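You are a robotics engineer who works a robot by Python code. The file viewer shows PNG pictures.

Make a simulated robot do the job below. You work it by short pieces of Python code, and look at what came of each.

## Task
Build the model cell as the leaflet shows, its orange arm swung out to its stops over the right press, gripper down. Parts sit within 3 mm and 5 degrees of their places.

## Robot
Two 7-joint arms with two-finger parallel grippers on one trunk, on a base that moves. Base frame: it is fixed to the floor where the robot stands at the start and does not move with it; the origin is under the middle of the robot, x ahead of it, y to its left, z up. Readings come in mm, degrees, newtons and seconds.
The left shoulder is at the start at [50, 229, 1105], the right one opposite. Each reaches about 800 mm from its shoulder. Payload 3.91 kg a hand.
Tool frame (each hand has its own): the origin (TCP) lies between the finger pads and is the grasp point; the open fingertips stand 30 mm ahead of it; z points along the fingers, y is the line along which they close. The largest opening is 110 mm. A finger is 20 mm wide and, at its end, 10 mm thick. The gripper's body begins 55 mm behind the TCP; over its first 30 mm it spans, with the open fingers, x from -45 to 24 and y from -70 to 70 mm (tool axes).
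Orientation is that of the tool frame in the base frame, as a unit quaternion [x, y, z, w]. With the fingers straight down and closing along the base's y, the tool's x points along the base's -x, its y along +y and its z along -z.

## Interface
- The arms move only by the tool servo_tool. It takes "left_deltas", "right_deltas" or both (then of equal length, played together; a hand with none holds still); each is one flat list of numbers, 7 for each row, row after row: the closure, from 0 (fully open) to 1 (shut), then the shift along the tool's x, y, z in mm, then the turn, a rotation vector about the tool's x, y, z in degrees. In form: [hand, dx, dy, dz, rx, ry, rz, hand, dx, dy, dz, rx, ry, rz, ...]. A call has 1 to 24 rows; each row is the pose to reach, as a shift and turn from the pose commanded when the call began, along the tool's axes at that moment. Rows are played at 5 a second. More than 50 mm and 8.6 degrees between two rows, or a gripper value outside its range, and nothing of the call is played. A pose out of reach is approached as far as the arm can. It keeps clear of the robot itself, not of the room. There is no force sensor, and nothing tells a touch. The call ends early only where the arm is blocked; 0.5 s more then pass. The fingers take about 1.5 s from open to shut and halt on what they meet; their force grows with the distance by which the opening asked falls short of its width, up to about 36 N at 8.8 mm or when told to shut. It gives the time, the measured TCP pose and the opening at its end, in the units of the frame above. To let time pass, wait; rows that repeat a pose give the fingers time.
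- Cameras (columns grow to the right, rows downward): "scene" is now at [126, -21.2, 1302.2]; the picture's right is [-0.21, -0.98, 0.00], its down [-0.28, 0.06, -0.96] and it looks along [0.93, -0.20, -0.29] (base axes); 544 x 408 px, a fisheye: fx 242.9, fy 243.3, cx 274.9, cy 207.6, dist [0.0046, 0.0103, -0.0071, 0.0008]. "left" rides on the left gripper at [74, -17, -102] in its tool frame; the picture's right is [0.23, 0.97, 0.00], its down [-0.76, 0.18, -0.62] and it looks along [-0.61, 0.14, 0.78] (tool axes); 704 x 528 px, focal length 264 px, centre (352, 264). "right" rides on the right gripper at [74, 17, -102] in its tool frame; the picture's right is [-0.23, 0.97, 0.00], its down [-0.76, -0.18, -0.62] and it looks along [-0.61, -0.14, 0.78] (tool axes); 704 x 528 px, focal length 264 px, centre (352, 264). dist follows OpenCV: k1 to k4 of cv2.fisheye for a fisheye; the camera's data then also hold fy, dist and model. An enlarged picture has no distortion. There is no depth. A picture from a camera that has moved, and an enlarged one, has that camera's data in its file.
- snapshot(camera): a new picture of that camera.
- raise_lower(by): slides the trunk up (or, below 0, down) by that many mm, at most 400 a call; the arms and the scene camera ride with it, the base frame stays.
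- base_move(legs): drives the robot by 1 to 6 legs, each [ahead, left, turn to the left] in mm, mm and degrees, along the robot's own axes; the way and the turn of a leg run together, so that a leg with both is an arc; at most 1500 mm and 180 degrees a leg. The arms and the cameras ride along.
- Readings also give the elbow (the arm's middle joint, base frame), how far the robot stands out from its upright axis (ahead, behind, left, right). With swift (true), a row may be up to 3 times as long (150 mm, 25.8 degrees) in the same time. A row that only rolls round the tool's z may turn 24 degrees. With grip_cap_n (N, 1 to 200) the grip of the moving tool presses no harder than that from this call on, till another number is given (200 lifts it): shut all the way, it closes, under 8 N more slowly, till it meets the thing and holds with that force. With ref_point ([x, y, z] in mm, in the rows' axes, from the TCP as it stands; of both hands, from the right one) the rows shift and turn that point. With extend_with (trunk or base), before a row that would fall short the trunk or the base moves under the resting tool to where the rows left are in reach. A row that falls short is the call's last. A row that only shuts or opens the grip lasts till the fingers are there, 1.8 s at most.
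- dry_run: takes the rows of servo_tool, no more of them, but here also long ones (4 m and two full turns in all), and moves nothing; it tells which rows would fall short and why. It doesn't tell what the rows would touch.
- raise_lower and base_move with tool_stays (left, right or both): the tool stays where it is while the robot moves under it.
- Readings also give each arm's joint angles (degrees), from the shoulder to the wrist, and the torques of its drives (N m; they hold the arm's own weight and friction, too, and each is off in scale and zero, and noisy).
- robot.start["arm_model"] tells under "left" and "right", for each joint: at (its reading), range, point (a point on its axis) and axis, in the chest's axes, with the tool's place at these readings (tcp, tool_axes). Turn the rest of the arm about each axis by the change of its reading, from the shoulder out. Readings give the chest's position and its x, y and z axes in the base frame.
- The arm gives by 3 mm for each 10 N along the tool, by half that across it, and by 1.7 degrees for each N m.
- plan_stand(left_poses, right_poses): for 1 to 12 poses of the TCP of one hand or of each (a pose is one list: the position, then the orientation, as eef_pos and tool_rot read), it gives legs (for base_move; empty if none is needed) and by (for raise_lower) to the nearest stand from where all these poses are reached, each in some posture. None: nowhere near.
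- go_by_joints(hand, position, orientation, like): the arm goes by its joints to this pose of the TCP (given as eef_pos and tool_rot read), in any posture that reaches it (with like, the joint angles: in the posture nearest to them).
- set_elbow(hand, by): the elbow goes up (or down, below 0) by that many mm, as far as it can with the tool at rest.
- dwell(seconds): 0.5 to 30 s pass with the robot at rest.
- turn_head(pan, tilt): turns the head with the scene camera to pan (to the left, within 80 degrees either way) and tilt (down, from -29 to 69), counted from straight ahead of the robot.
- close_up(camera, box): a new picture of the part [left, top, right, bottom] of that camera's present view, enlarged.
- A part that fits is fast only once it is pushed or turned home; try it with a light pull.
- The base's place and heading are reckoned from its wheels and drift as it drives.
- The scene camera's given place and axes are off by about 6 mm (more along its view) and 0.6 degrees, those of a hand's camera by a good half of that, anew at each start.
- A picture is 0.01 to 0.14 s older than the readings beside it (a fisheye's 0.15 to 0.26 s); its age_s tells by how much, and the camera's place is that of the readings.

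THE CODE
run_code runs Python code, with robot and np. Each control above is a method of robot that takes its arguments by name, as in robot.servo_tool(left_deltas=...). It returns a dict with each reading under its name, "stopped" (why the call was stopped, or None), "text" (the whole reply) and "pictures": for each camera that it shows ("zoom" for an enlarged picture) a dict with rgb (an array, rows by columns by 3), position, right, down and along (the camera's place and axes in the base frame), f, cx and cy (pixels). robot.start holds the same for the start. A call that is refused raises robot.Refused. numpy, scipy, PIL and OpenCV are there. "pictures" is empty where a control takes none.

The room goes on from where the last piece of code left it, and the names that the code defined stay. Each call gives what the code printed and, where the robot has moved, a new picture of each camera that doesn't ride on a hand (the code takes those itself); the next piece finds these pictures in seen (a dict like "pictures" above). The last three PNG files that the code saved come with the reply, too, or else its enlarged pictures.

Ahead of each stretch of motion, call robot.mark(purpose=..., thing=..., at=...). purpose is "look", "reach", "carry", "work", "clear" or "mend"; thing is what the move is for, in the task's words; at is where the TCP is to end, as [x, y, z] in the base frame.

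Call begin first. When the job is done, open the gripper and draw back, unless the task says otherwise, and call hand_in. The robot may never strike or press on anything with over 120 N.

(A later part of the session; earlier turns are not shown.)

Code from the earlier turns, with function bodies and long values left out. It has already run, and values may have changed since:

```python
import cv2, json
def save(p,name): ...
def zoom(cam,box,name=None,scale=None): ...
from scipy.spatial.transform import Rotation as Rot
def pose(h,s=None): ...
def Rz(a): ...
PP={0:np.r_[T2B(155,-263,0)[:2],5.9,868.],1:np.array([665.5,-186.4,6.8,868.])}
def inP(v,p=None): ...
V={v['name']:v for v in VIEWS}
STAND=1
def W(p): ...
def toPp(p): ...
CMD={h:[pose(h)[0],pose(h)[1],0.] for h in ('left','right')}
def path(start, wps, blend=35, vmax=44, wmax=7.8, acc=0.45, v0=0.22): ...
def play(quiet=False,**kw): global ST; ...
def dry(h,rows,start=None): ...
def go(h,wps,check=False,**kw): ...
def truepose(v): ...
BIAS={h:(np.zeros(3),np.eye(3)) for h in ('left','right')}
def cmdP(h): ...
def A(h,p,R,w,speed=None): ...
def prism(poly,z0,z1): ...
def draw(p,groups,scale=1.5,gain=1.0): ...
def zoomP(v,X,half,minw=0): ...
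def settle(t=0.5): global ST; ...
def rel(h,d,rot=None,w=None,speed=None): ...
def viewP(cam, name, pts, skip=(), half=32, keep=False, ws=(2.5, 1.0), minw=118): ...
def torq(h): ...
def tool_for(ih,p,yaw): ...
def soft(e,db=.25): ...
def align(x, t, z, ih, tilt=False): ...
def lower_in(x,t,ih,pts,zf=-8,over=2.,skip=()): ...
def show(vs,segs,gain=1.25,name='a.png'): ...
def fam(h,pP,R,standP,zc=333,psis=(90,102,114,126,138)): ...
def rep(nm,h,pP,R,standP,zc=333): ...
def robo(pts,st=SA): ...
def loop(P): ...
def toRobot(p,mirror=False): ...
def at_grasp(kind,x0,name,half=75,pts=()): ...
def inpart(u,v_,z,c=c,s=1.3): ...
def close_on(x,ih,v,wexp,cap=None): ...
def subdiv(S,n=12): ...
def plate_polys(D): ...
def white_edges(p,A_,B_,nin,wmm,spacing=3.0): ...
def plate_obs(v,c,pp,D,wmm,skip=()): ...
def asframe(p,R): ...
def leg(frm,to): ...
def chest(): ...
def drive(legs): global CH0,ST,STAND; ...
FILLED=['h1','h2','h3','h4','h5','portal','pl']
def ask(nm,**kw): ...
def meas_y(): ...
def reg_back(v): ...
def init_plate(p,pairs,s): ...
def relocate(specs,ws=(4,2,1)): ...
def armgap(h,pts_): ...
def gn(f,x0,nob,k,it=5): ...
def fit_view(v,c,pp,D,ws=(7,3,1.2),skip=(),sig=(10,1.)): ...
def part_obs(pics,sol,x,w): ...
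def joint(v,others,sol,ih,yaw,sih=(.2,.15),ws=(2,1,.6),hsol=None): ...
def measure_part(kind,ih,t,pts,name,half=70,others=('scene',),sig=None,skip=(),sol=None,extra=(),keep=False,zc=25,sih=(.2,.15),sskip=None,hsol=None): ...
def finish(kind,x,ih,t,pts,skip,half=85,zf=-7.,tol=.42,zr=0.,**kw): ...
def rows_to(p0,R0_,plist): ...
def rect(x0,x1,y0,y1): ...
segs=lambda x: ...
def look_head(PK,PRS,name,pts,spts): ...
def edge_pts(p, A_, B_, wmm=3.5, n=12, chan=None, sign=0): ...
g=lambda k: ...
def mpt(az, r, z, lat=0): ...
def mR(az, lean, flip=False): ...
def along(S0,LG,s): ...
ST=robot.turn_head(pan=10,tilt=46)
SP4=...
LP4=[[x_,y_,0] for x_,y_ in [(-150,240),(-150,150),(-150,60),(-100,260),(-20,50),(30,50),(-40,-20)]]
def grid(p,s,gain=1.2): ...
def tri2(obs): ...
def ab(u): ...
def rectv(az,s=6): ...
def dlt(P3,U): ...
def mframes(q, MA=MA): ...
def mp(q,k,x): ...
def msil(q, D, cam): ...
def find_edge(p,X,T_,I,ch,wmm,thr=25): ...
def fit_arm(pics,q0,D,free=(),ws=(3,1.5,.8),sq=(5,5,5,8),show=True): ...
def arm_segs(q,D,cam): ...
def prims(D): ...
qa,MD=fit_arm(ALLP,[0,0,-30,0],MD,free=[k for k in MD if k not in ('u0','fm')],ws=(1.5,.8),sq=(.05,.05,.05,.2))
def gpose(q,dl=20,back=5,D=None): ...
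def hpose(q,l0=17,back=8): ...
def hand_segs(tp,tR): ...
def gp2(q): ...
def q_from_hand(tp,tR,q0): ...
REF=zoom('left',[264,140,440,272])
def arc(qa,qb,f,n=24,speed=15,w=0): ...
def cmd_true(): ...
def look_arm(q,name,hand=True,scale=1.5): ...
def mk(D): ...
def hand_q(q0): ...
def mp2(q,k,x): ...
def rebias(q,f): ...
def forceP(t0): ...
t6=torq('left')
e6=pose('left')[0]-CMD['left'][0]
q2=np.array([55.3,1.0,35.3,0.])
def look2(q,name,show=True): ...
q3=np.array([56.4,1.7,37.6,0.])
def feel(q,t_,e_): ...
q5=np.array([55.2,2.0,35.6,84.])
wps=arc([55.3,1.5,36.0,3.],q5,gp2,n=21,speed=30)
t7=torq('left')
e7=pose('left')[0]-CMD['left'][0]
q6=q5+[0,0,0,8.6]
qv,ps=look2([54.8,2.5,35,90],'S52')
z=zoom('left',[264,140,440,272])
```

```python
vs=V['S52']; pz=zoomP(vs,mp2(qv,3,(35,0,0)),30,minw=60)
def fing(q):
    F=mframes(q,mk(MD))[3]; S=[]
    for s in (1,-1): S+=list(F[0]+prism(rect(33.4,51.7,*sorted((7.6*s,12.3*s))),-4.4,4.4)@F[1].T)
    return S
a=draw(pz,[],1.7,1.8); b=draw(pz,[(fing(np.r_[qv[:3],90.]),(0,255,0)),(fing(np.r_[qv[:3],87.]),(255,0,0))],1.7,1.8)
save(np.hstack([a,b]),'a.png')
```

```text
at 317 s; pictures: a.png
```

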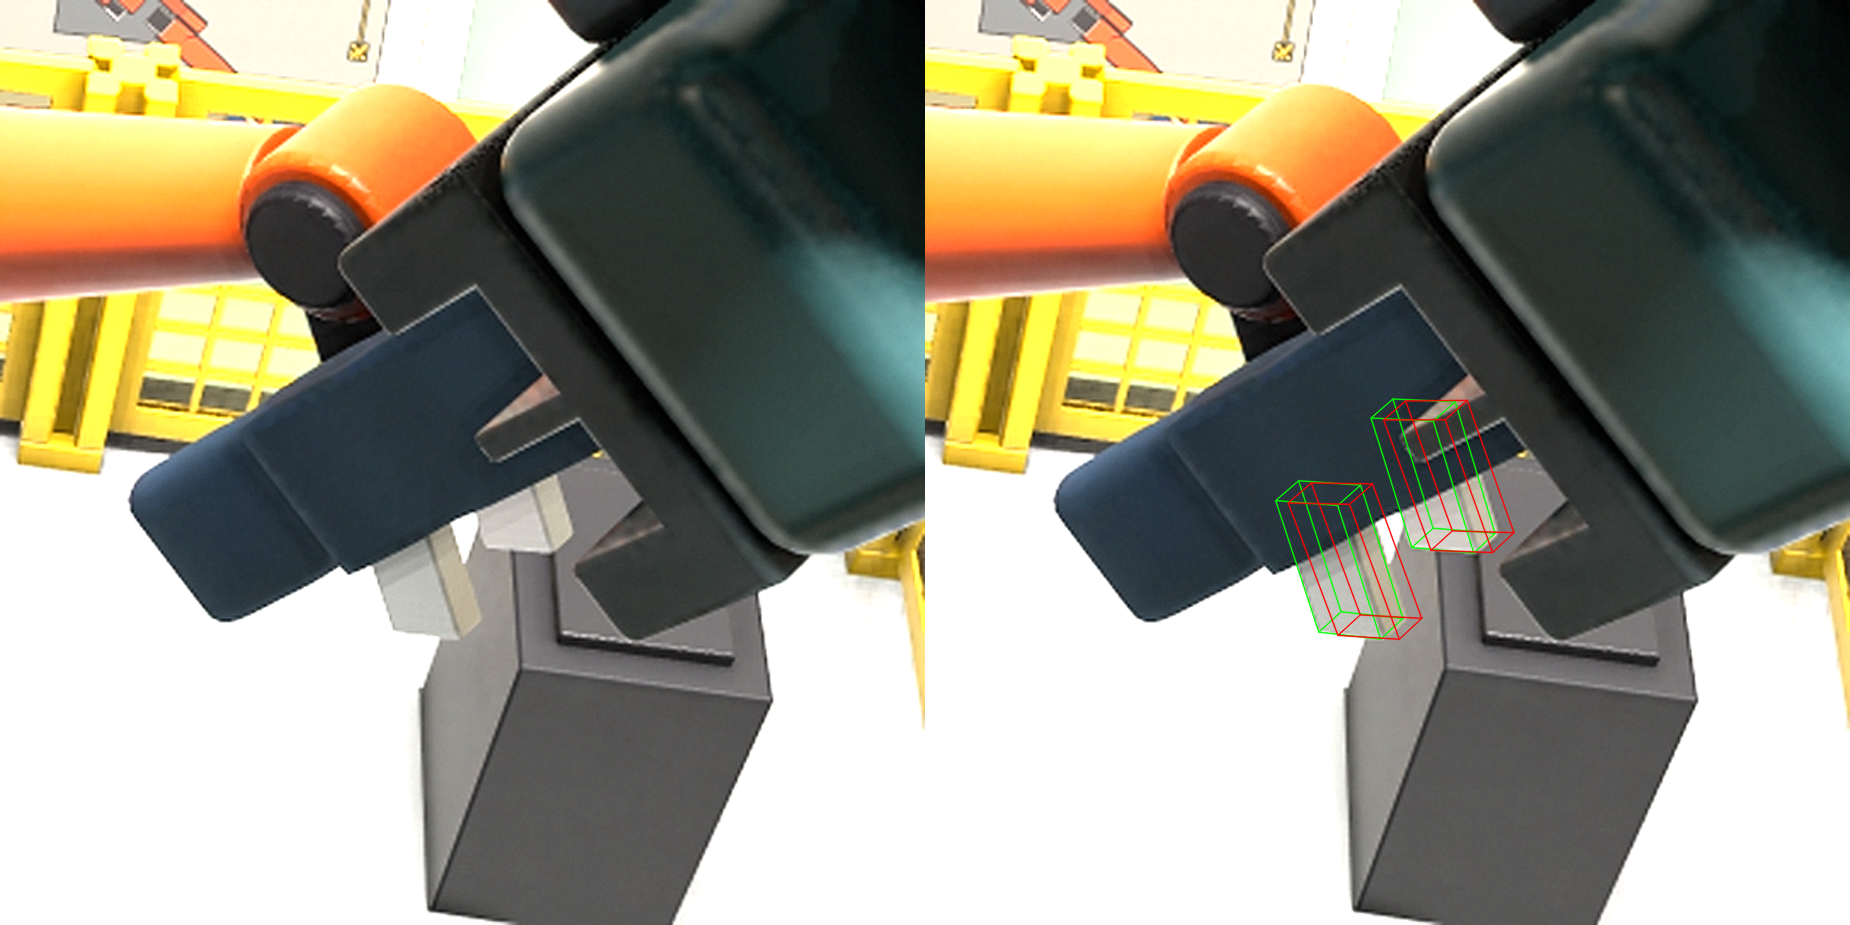

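```python
F=mframes(qv,mk(MD)); ln=F[3][0]-F[1][0]; ln/=np.linalg.norm(ln); d_=-1.5*ln+0.8*F[0][1][:,1]; print(d_)
tL=torq('left'); eL=pose('left')[0].copy()
robot.mark(purpose='clear',thing="the orange arm's gripper",at=W(toPp(CMD['left'][0])-cmdP('left')[1][:,2]*60).tolist())
play(left=[rel('left',d_),rel('left',d_),rel('left',d_,w=58)]); settle()
print('moved',F[0][1].T@Rz(-PP[STAND][2])@(pose('left')[0]-eL),'force change',F[0][1].T@forceP(tL))
qv2,ps=look2([54.8,2.5,35,90],'S53'); pz=zoomP(V['S53'],mp2(qv,3,(35,0,0)),30,minw=60)
a=draw(pz,[],1.7,1.8); b=draw(pz,[(fing(np.r_[qv2[:3],90.]),(0,255,0)),(fing(np.r_[qv2[:3],87.]),(255,0,0))],1.7,1.8)
save(np.hstack([a,b]),'b.png')
```

```text
[-0.22  1.07 -1.3 ]
left P [ -61.  -103.1  207.9] err [3.1 1.9 3.9] [0.32 0.04 0.72] w 57.2 q [ 112.  -10. -105.   85.  -85.  100.  -36.] chest z 1206.6 t 317.8
moved [ 0.34 -0.64  1.9 ] force change [-1.97  3.16 -4.82]
S53 dn [ 0.23 -0.17  0.21 -0.04  0.02  0.06] 132 0.05 ['mat', 'out']
arm [54.22  2.32 35.18 91.98] sd [0.17 0.04 0.11 0.05] n [60, 27, 54] med 0.2 {}
q [54.22  2.32 35.18 92.  ] hand pitch -59.14 by hand [54.91  3.44 37.35 93.06]
at 318 s; pictures: scene, a.png, b.png
```

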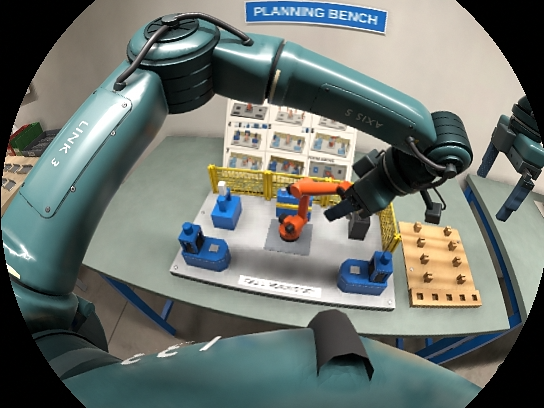

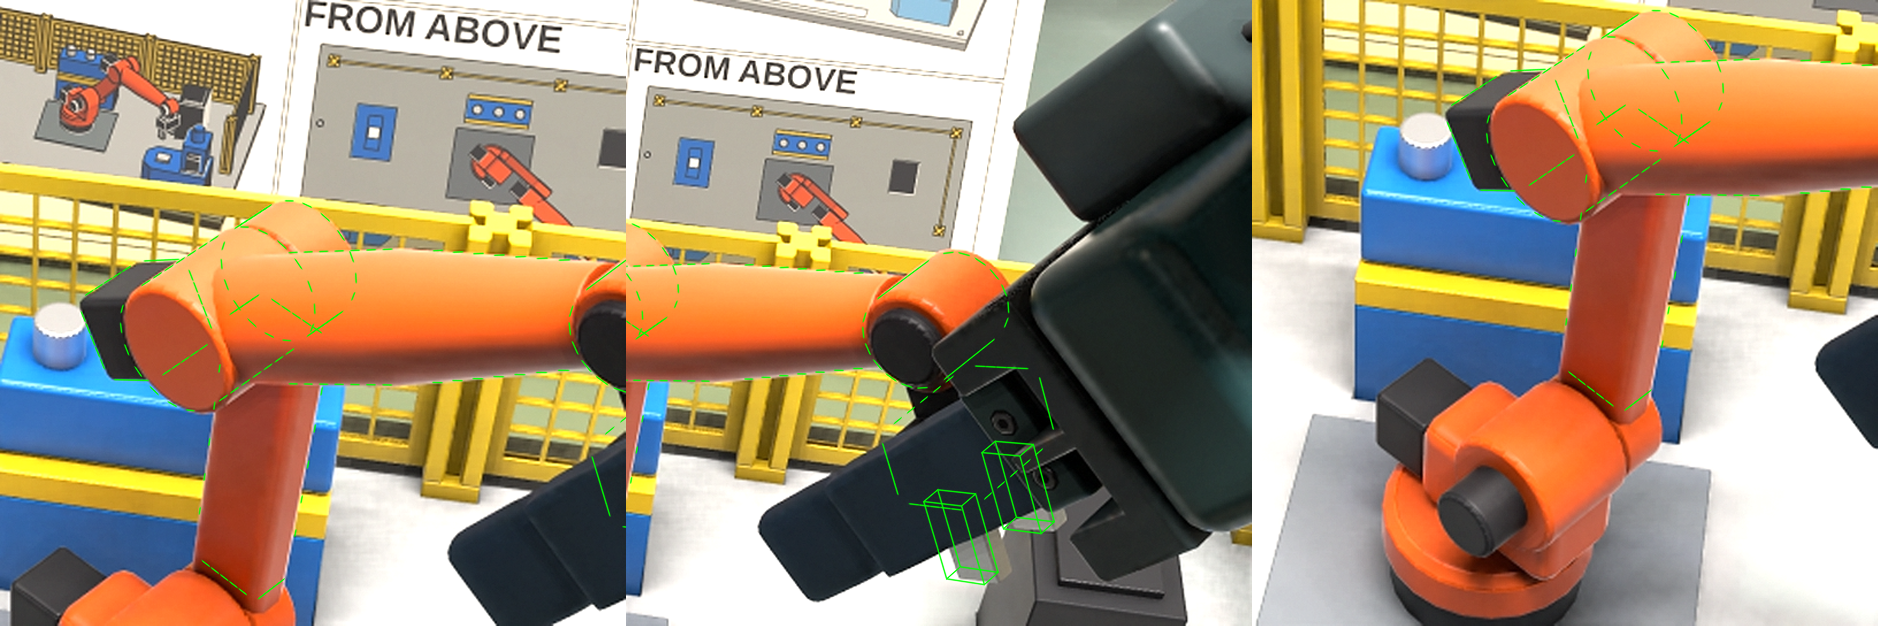

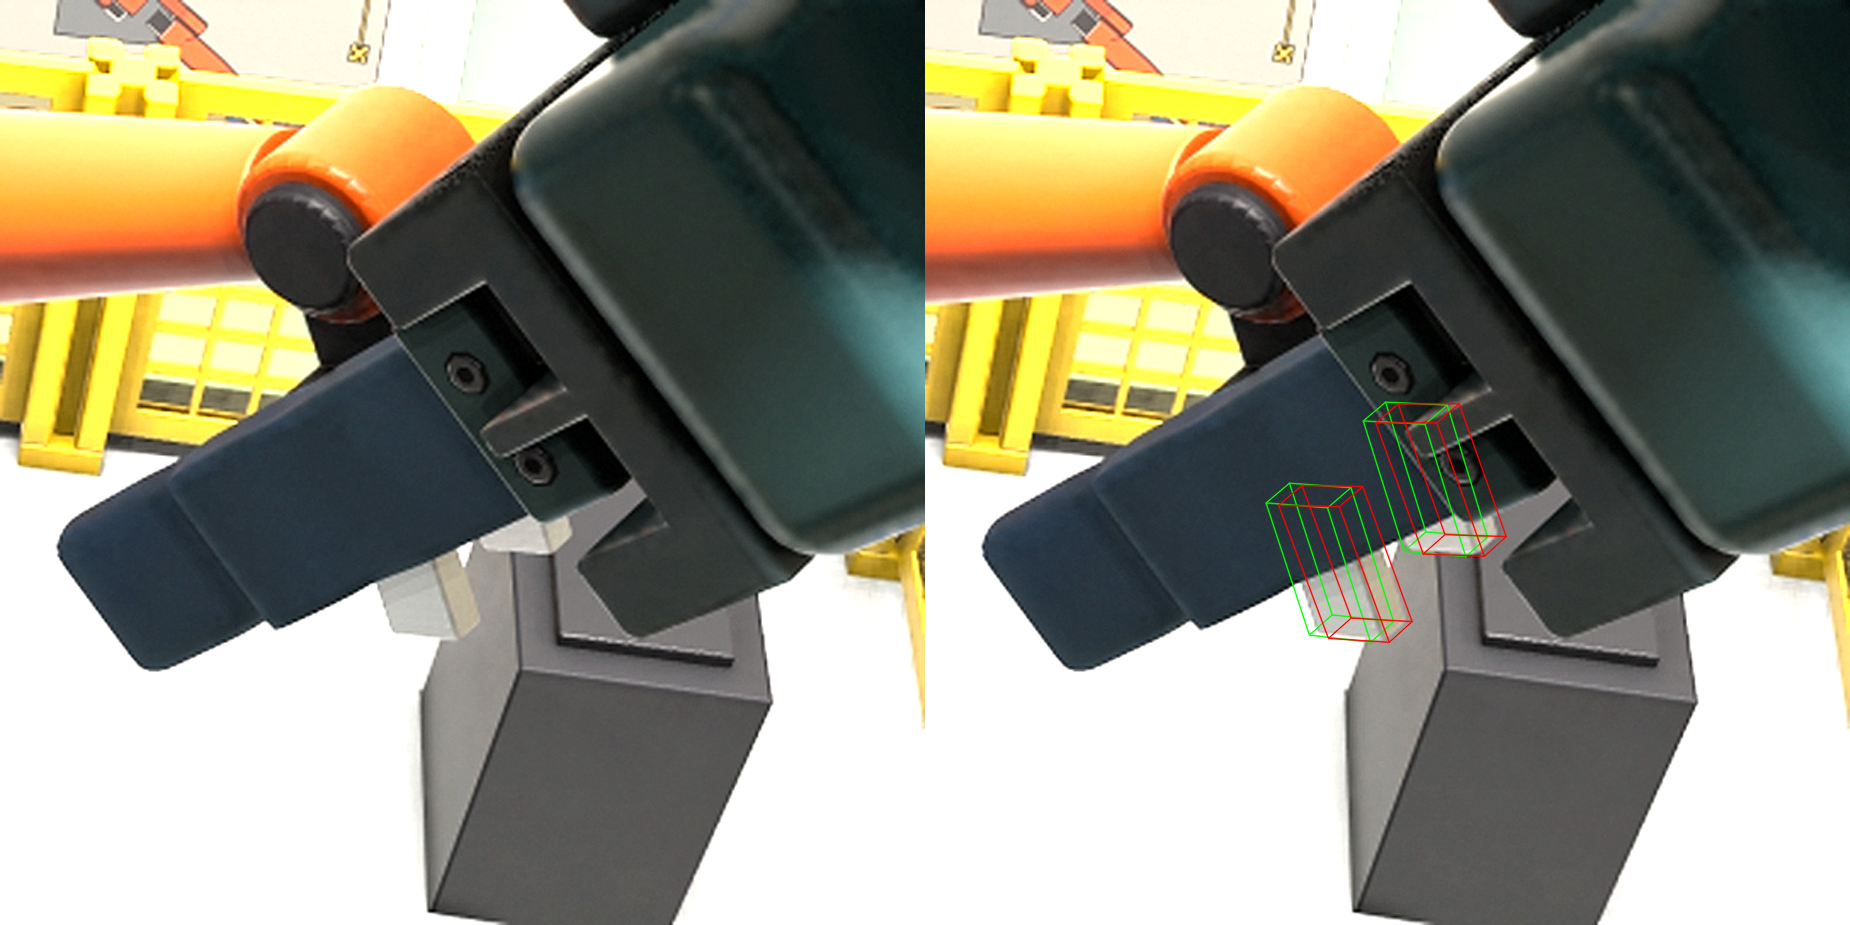

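```python
qn=np.array([54.7,2.35,35.1,90.]); BIAS['left']=(np.array([2.5,0.8,3.8]),Rot.from_rotvec([.2,0,.5],degrees=True).as_matrix())
hp_,hR_=hpose(qn,22); print(hp_)
def mpt(az,r,z,lat=0): return np.array([MD['ax'],MD['ay'],0])+Rz(az)@[-r,lat,z]
wps=[A('left',mpt(54.7,138,243,-2),mR(54.7,-27),70),A('left',mpt(54.7,65,250,-5),mR(54.7,0),72),A('left',hp_-hR_[:,2]*32,hR_,72),A('left',hp_,hR_,72,14)]
rows=path(CMD['left'],wps,blend=[25,35,15]); dry('left',rows)
robot.mark(purpose='reach',thing="the orange arm's elbow",at=W(hp_).tolist())
play(left=rows); settle()
LPH=[[x_,y_,0] for x_,y_ in [(-150,0),(-150,-80),(-150,-160),(-150,-240),(-100,-260),(-40,45),(-40,-45),(0,-55),(-150,80)]]
v=viewP('left','L41',[[*mp2(qn,2,(10,-7,0)),60]]+LPH,skip=FILLED); tp,tR=truepose(v); print('tcp',tp,'want',hp_,'off (out,left,up)',mframes(qn,mk(MD))[0][1].T@(tp-hp_),Rot.from_matrix(tR@hR_.T).as_rotvec(degrees=True))
p=inP(v,v['tiles'][0]); save(draw(p,[(arm_segs(qn,MD,p['position']),(0,255,0))],1.6,1.3),'a.png'); save(v['full']['rgb'],'b.png')
```

```text
[  7.73 -17.41 172.8 ]
dry left 11 every row is in reach
left P [  9.  -15.6 171.2] err [3.4 3.1 2.2] [-0.08 -0.07  0.66] w 71.4 q [ 91.  22. -89.  79. -71.  84. -70.] chest z 1206.6 t 320.9
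L41 dn [ 0.36 -0.08 -0.21  0.02  0.    0.04] 26 0.03 ['out']
tcp [  8.83 -17.49 172.12] want [  7.73 -17.41 172.8 ] off (out,left,up) [-0.57 -0.94 -0.68] [-0.33  0.05  0.03]
at 321 s; pictures: scene, a.png, b.png
```

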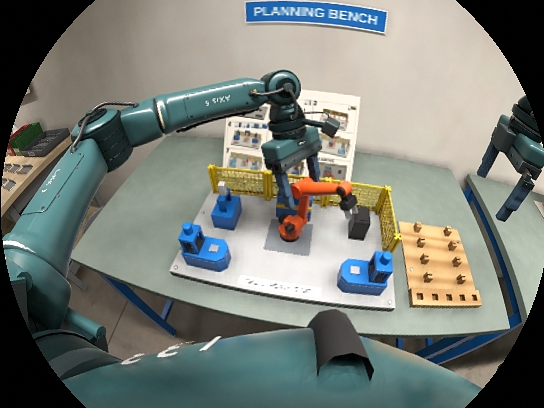

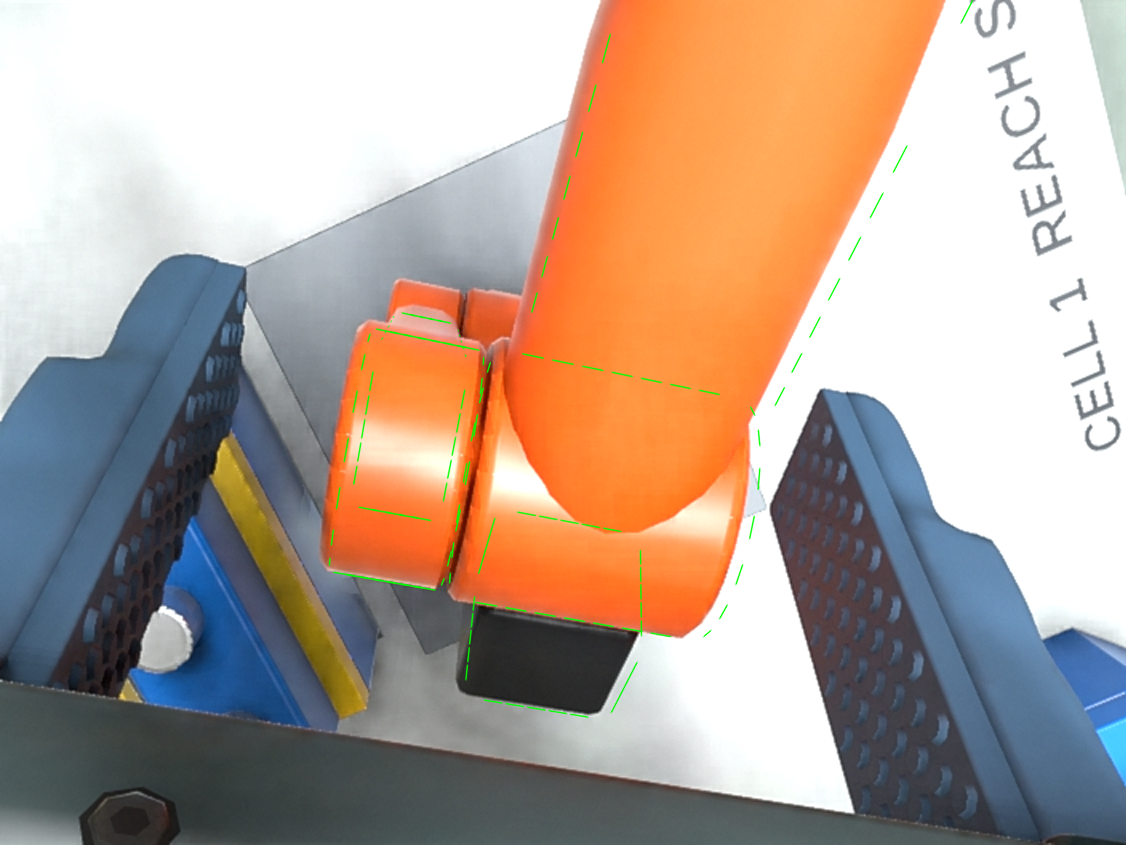

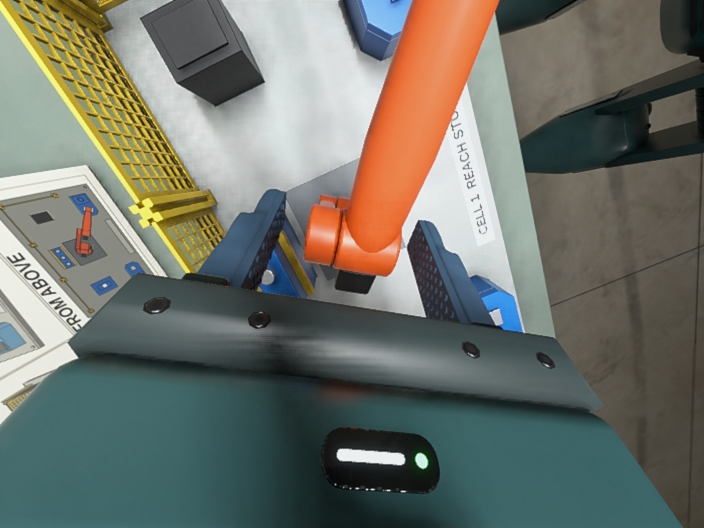

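```python
def look3(q,name,free_w=True):
    vs=viewP('scene',name,SP4,skip=FILLED); F=mframes(q,mk(MD))
    ps=[zoomP(vs,F[2][0]+F[2][1][:,0]*25,62),zoomP(vs,F[3][0]+F[3][1][:,0]*15,55),zoomP(vs,(F[1][0]+F[2][0])/2,70)]
    q_,_=fit_arm(ps,q,MD,ws=(3,1.5,.8),sq=(5,5,5,5 if free_w else .05))
    save(np.hstack([draw(p,[(arm_segs(q_,MD,p['position']),(0,255,0))],1.15,1.3) for p in ps]),'a.png'); return q_,ps
qv,ps=look3(qn,'S54'); print(ST['clock'])
tfree=torq('left'); efree=pose('left')[0]-CMD['left'][0]
play(left=[rel('left',[0,0,0],w=0)],grip_cap_n=18); settle(); feel(qn,tfree,efree)
REF2=zoom('left',[264,160,440,292]); save(REF2['rgb'],'b.png')
```

```text
S54 dn [ 0.18 -0.18  0.19 -0.04  0.02  0.06] 132 0.05 ['mat', 'out']
arm [55.3   2.6  34.98 92.11] sd [0.11 0.05 0.11 0.52] n [50, 46, 43] med 0.19 {}
321.4
left P [  9.2 -15.6 171.6] err [3.6 3.1 2.6] [-0.08 -0.07  0.66] w 42.7 q [ 91.  22. -89.  79. -71.  84. -70.] chest z 1206.6 t 323.2
force (out,left,up) [ 1.39  1.04 -0.76] yield [ 0.08 -0.27  0.1 ]
at 324 s; pictures: scene, a.png, b.png
```

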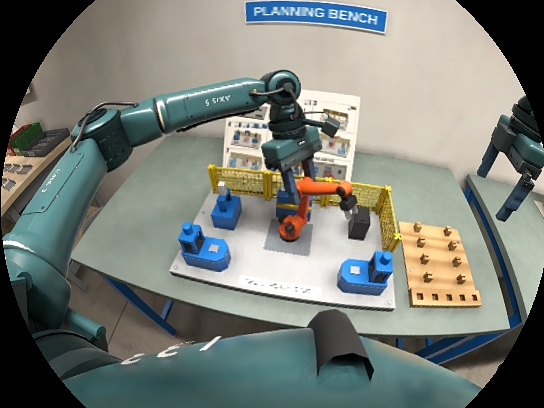

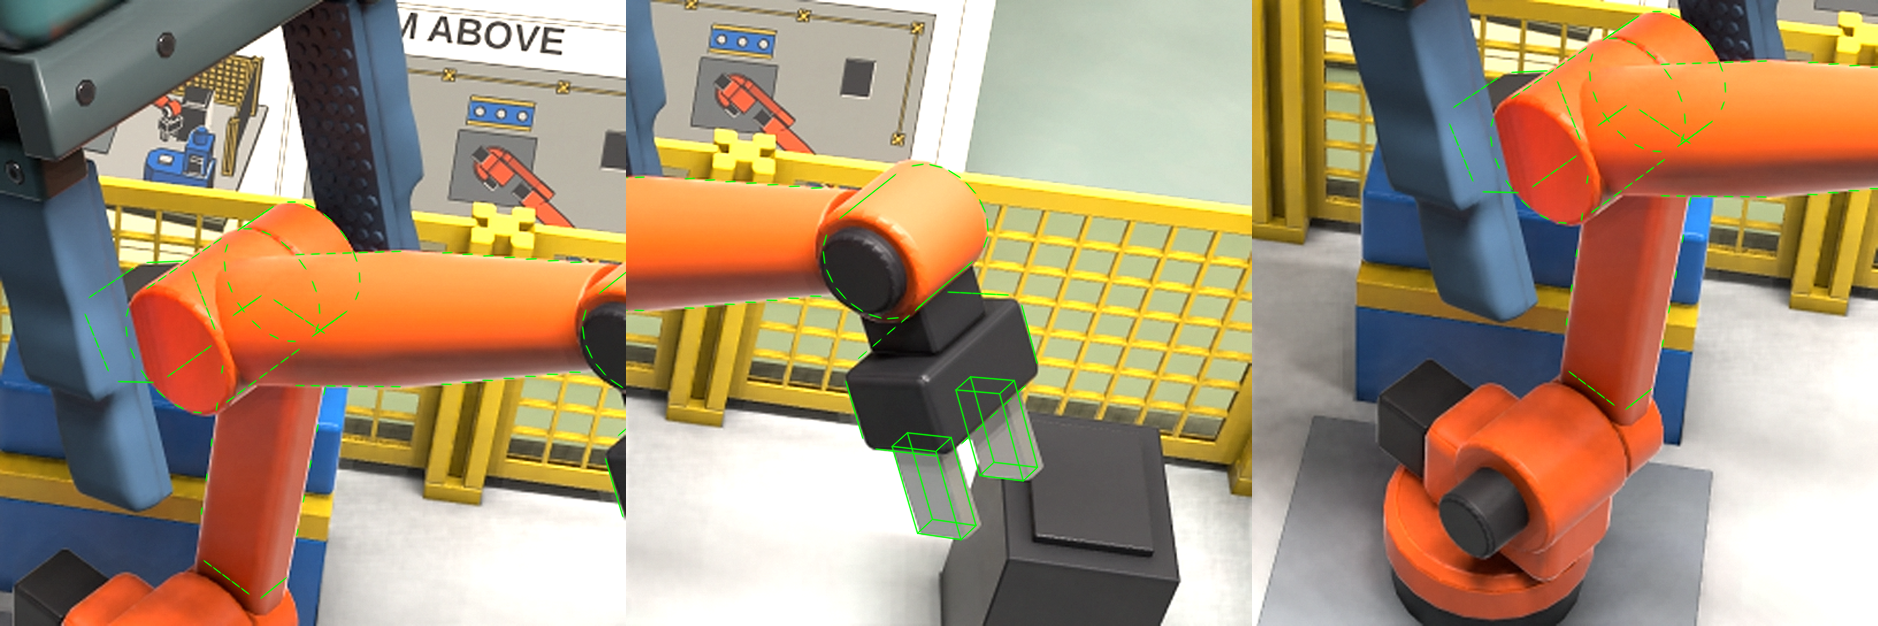

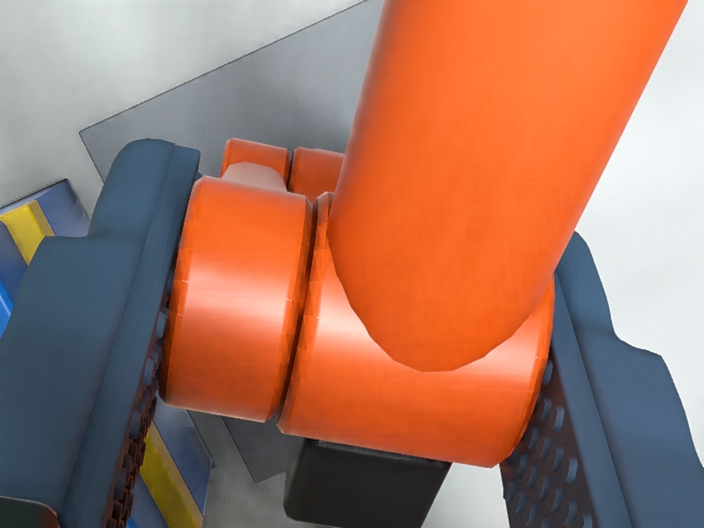

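```python
qs=np.array([55.,2.5,35,90]); hf=lambda q:hpose(q,22); rebias(qs,hf)
def hlean(a,lag,daz=0.,lat=0.):
    q=[55,a,35,90]; F=mframes(q,mk(MD)); R=mR(55+daz,22-a+lag); return F[2][0]+F[2][1][:,1]*((MD['hl']+MD['u1'])/2+lat)-8*R[:,2],R
robot.mark(purpose='work',thing='lean the orange arm over the right press',at=W(hlean(35,1.5)[0]).tolist())
wps=[A('left',*hlean(2.5+30*t,1.3*min(1,3*t),0.5*min(1,3*t),-0.6*t),0,18) for t in np.linspace(0,1,16)[1:]]
go('left',wps,blend=0,acc=.04,v0=.08,check=True); settle()
qv,ps=look3([55,32.5,35,90],'S55'); z=zoom('left',[264,160,440,292]); save(np.hstack([REF2['rgb'],z['rgb']]),'b.png')
```

```text
bias [2.41 0.53 3.79] [ 0.32 -0.09  0.8 ]
left P [-23.6 -62.5 156.8] err [3.6 4.4 4.6] [ 0.69 -0.26  0.28] w 42.3 q [ 101.    7. -101.   87.  -86.   87.  -47.] chest z 1206.2 t 327.4
S55 dn [ 0.25  0.07  0.18 -0.01  0.03  0.05] 131 0.07 ['mat', 'out']
arm [55.21 32.46 34.72 91.45] sd [0.09 0.05 0.22 0.37] n [33, 36, 22] med 0.15 {}
at 328 s; pictures: scene, a.png, b.png
```

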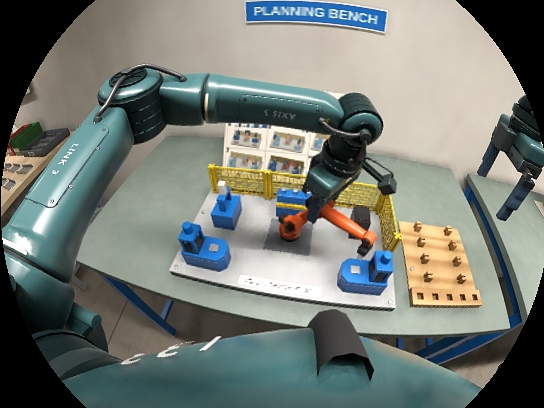

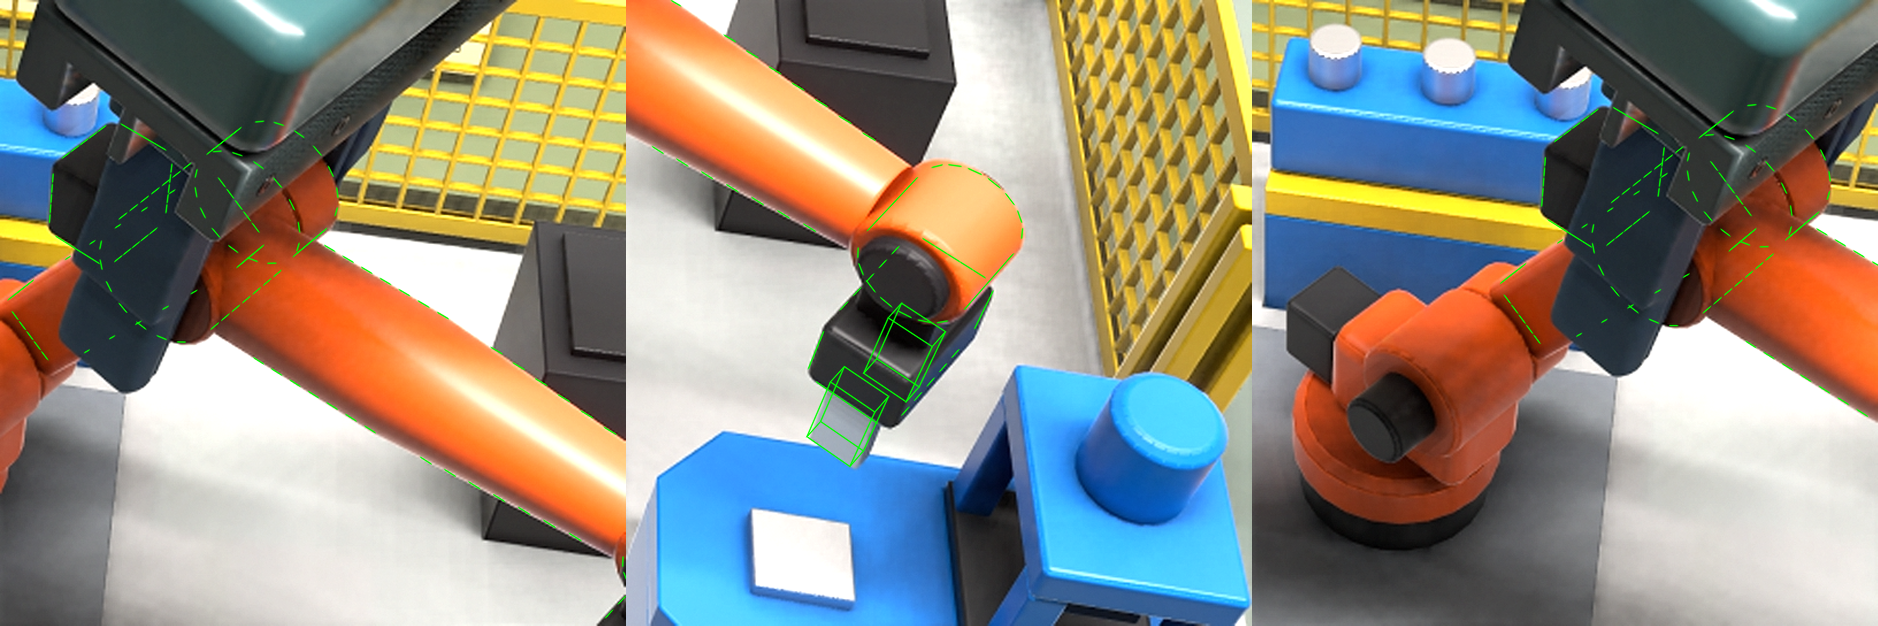

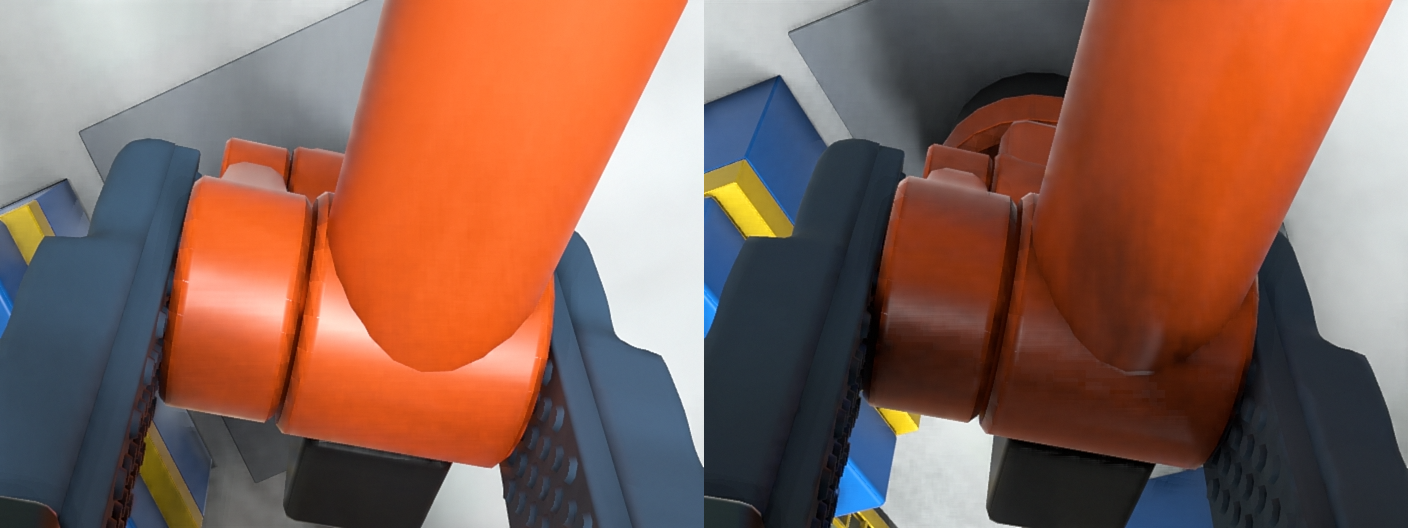

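```python
t8=torq('left'); e8=pose('left')[0]-CMD['left'][0]
wps=[A('left',*hlean(a,lag,0.5,-0.4),0,4) for a,lag in ((33.8,1.5),(35,1.7),(36,2.7),(36.9,3.6))]
go('left',wps,blend=0,acc=.02,v0=.04); settle(); feel([55,35,35,90],t8,e8)
qv,ps=look3([55,35,35,90],'S56')
```

```text
left P [-27.3 -67.1 154. ] err [4.1 5.7 6.7] [ 0.53 -0.28  0.29] w 42.3 q [ 101.    5. -102.   87.  -87.   88.  -45.] chest z 1205.7 t 329.3
force (out,left,up) [ 5.93 -1.17 -5.08] yield [-1.39  0.18  2.08]
S56 dn [ 0.41  0.23 -0.14  0.    0.01  0.06] 131 0.08 ['mat', 'out']
arm [55.33 35.07 34.6  91.84] sd [0.09 0.05 0.22 0.4 ] n [33, 33, 23] med 0.14 {}
at 330 s; pictures: scene, a.png
```

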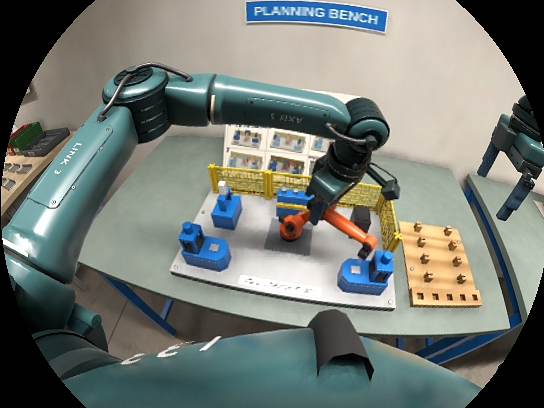

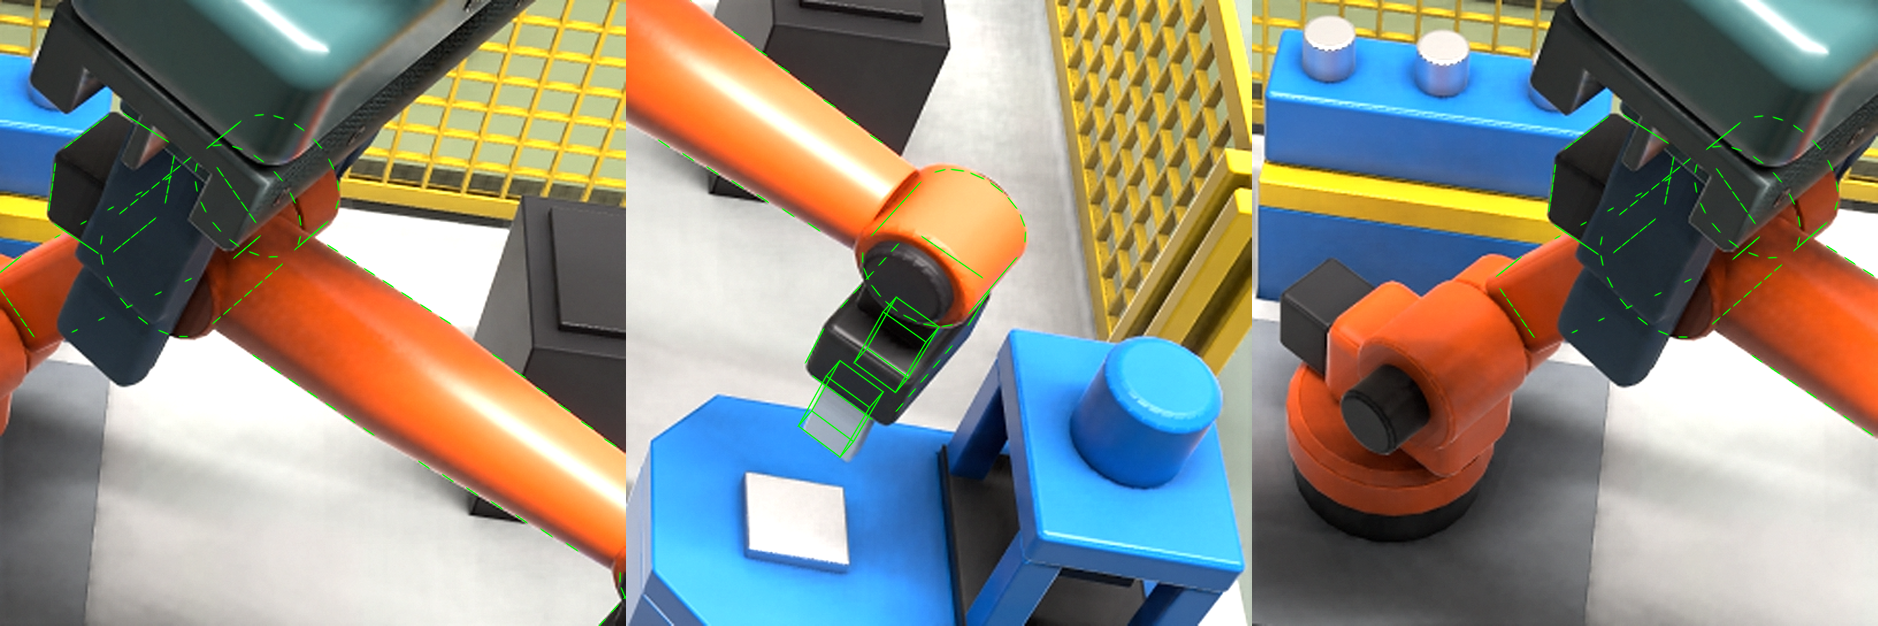

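```python
home=np.array([-150.,190,300])
robot.mark(purpose='clear',thing='the orange arm',at=W(home).tolist())
r1=A('left',*hlean(35.9,2.6,0.5,-0.4),0); r2=A('left',*hlean(35.9,2.6,0.5,-0.4),76)
play(left=[r1,r2],grip_cap_n=200); settle(); qv,ps=look3([55,35,35,90],'S57')
```

```text
left P [-28.4 -68.6 151. ] err [2.5 2.8 2.5] [-0.14 -0.27  0.2 ] w 76.7 q [ 101.    5. -102.   88.  -87.   87.  -45.] chest z 1205.7 t 330.6
S57 dn [ 0.15  0.02 -0.06 -0.02  0.03  0.06] 131 0.06 ['mat', 'out']
arm [55.12 35.13 35.2  92.26] sd [0.11 0.07 0.3  0.45] n [23, 33, 13] med 0.14 {}
at 331 s; pictures: scene, a.png
```

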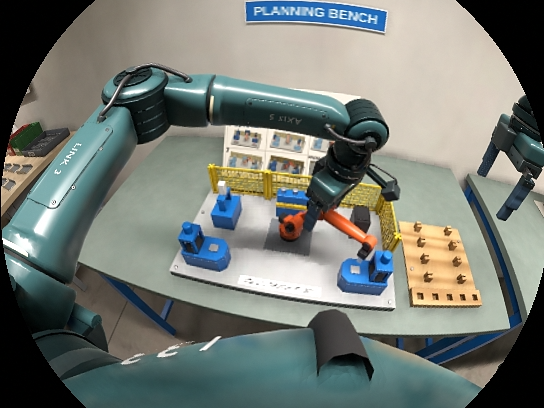

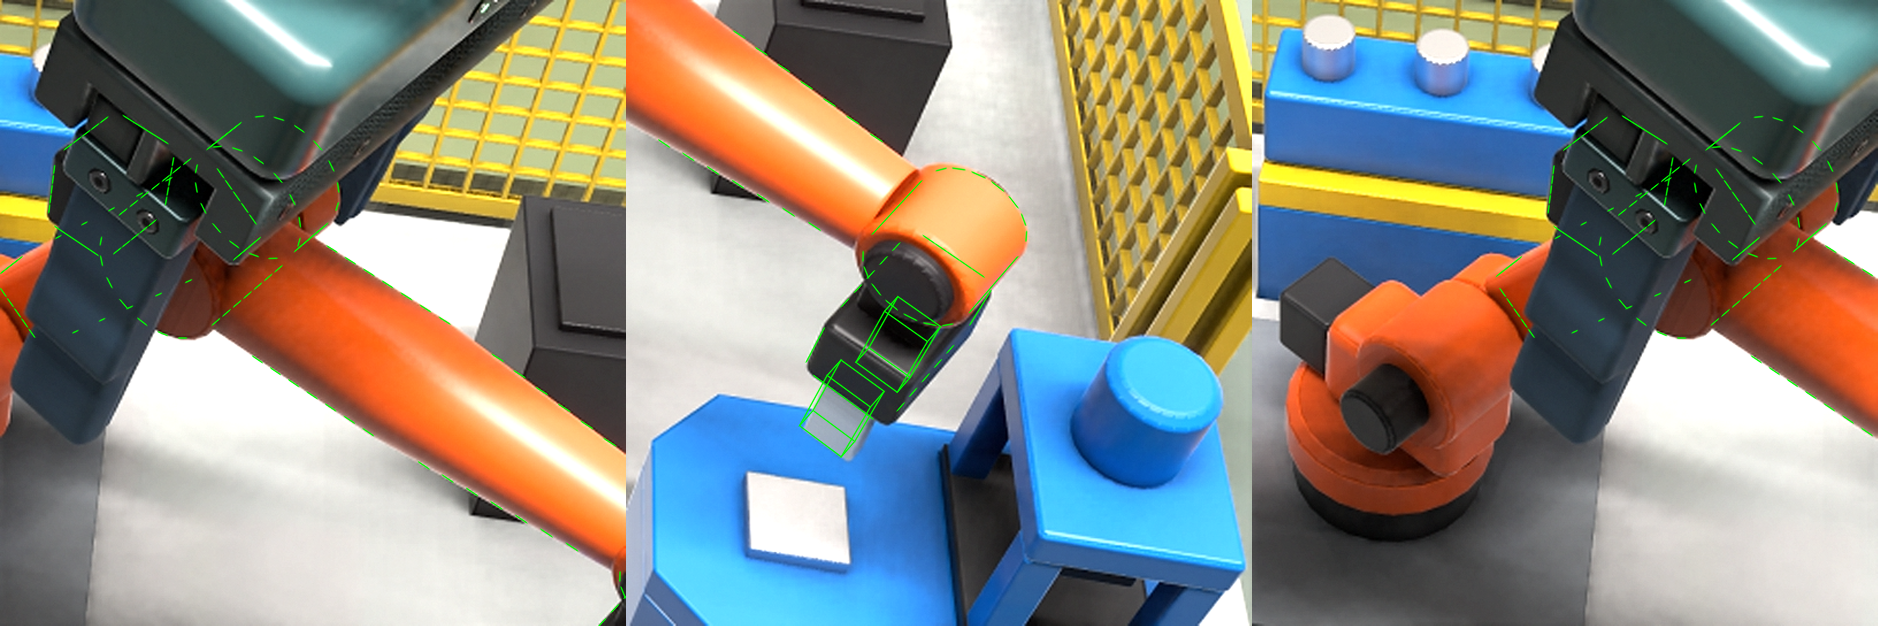

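```python
home=np.array([-115.,165,300]); pc,Rc=cmdP('left')
robot.mark(purpose='clear',thing='the orange arm',at=W(home).tolist())
go('left',[rel('left',-Rc[:,2]*25,speed=20),rel('left',-Rc[:,2]*95),A('left',home,0,110)],blend=[10,45],check=True); settle()
qv,ps=look3([55,35,35,90],'S58'); vs=V['S58']
big=zoomP(vs,[-10,0,40],300); save(draw(big,[],2.6,1.05),'b.png')
vl=viewP('left','L42',LP4+[[-150,-40,0],[-150,-140,0]],skip=FILLED); save(cv2.resize(vl['full']['rgb'],None,fx=1.6,fy=1.6),'c.png')
```

```text
left P [-117.1  166.8  299.2] err [0.1 2.3 3. ] [-0.01 -0.07  0.38] w 107.9 q [ 108.   55.  -80.  118.  -68.  106. -115.] chest z 1206.3 t 333.9
S58 dn [ 0.26 -0.05  0.05 -0.03  0.02  0.07] 132 0.05 ['mat', 'out']
arm [55.24 35.   34.76 91.8 ] sd [0.06 0.03 0.15 0.37] n [68, 33, 55] med 0.18 {}
L42 dn [-0.46  0.11 -0.99  0.   -0.04  0.07] 146 0.04 ['mat', 'out']
at 334 s; pictures: scene, a.png, b.png, c.png
```

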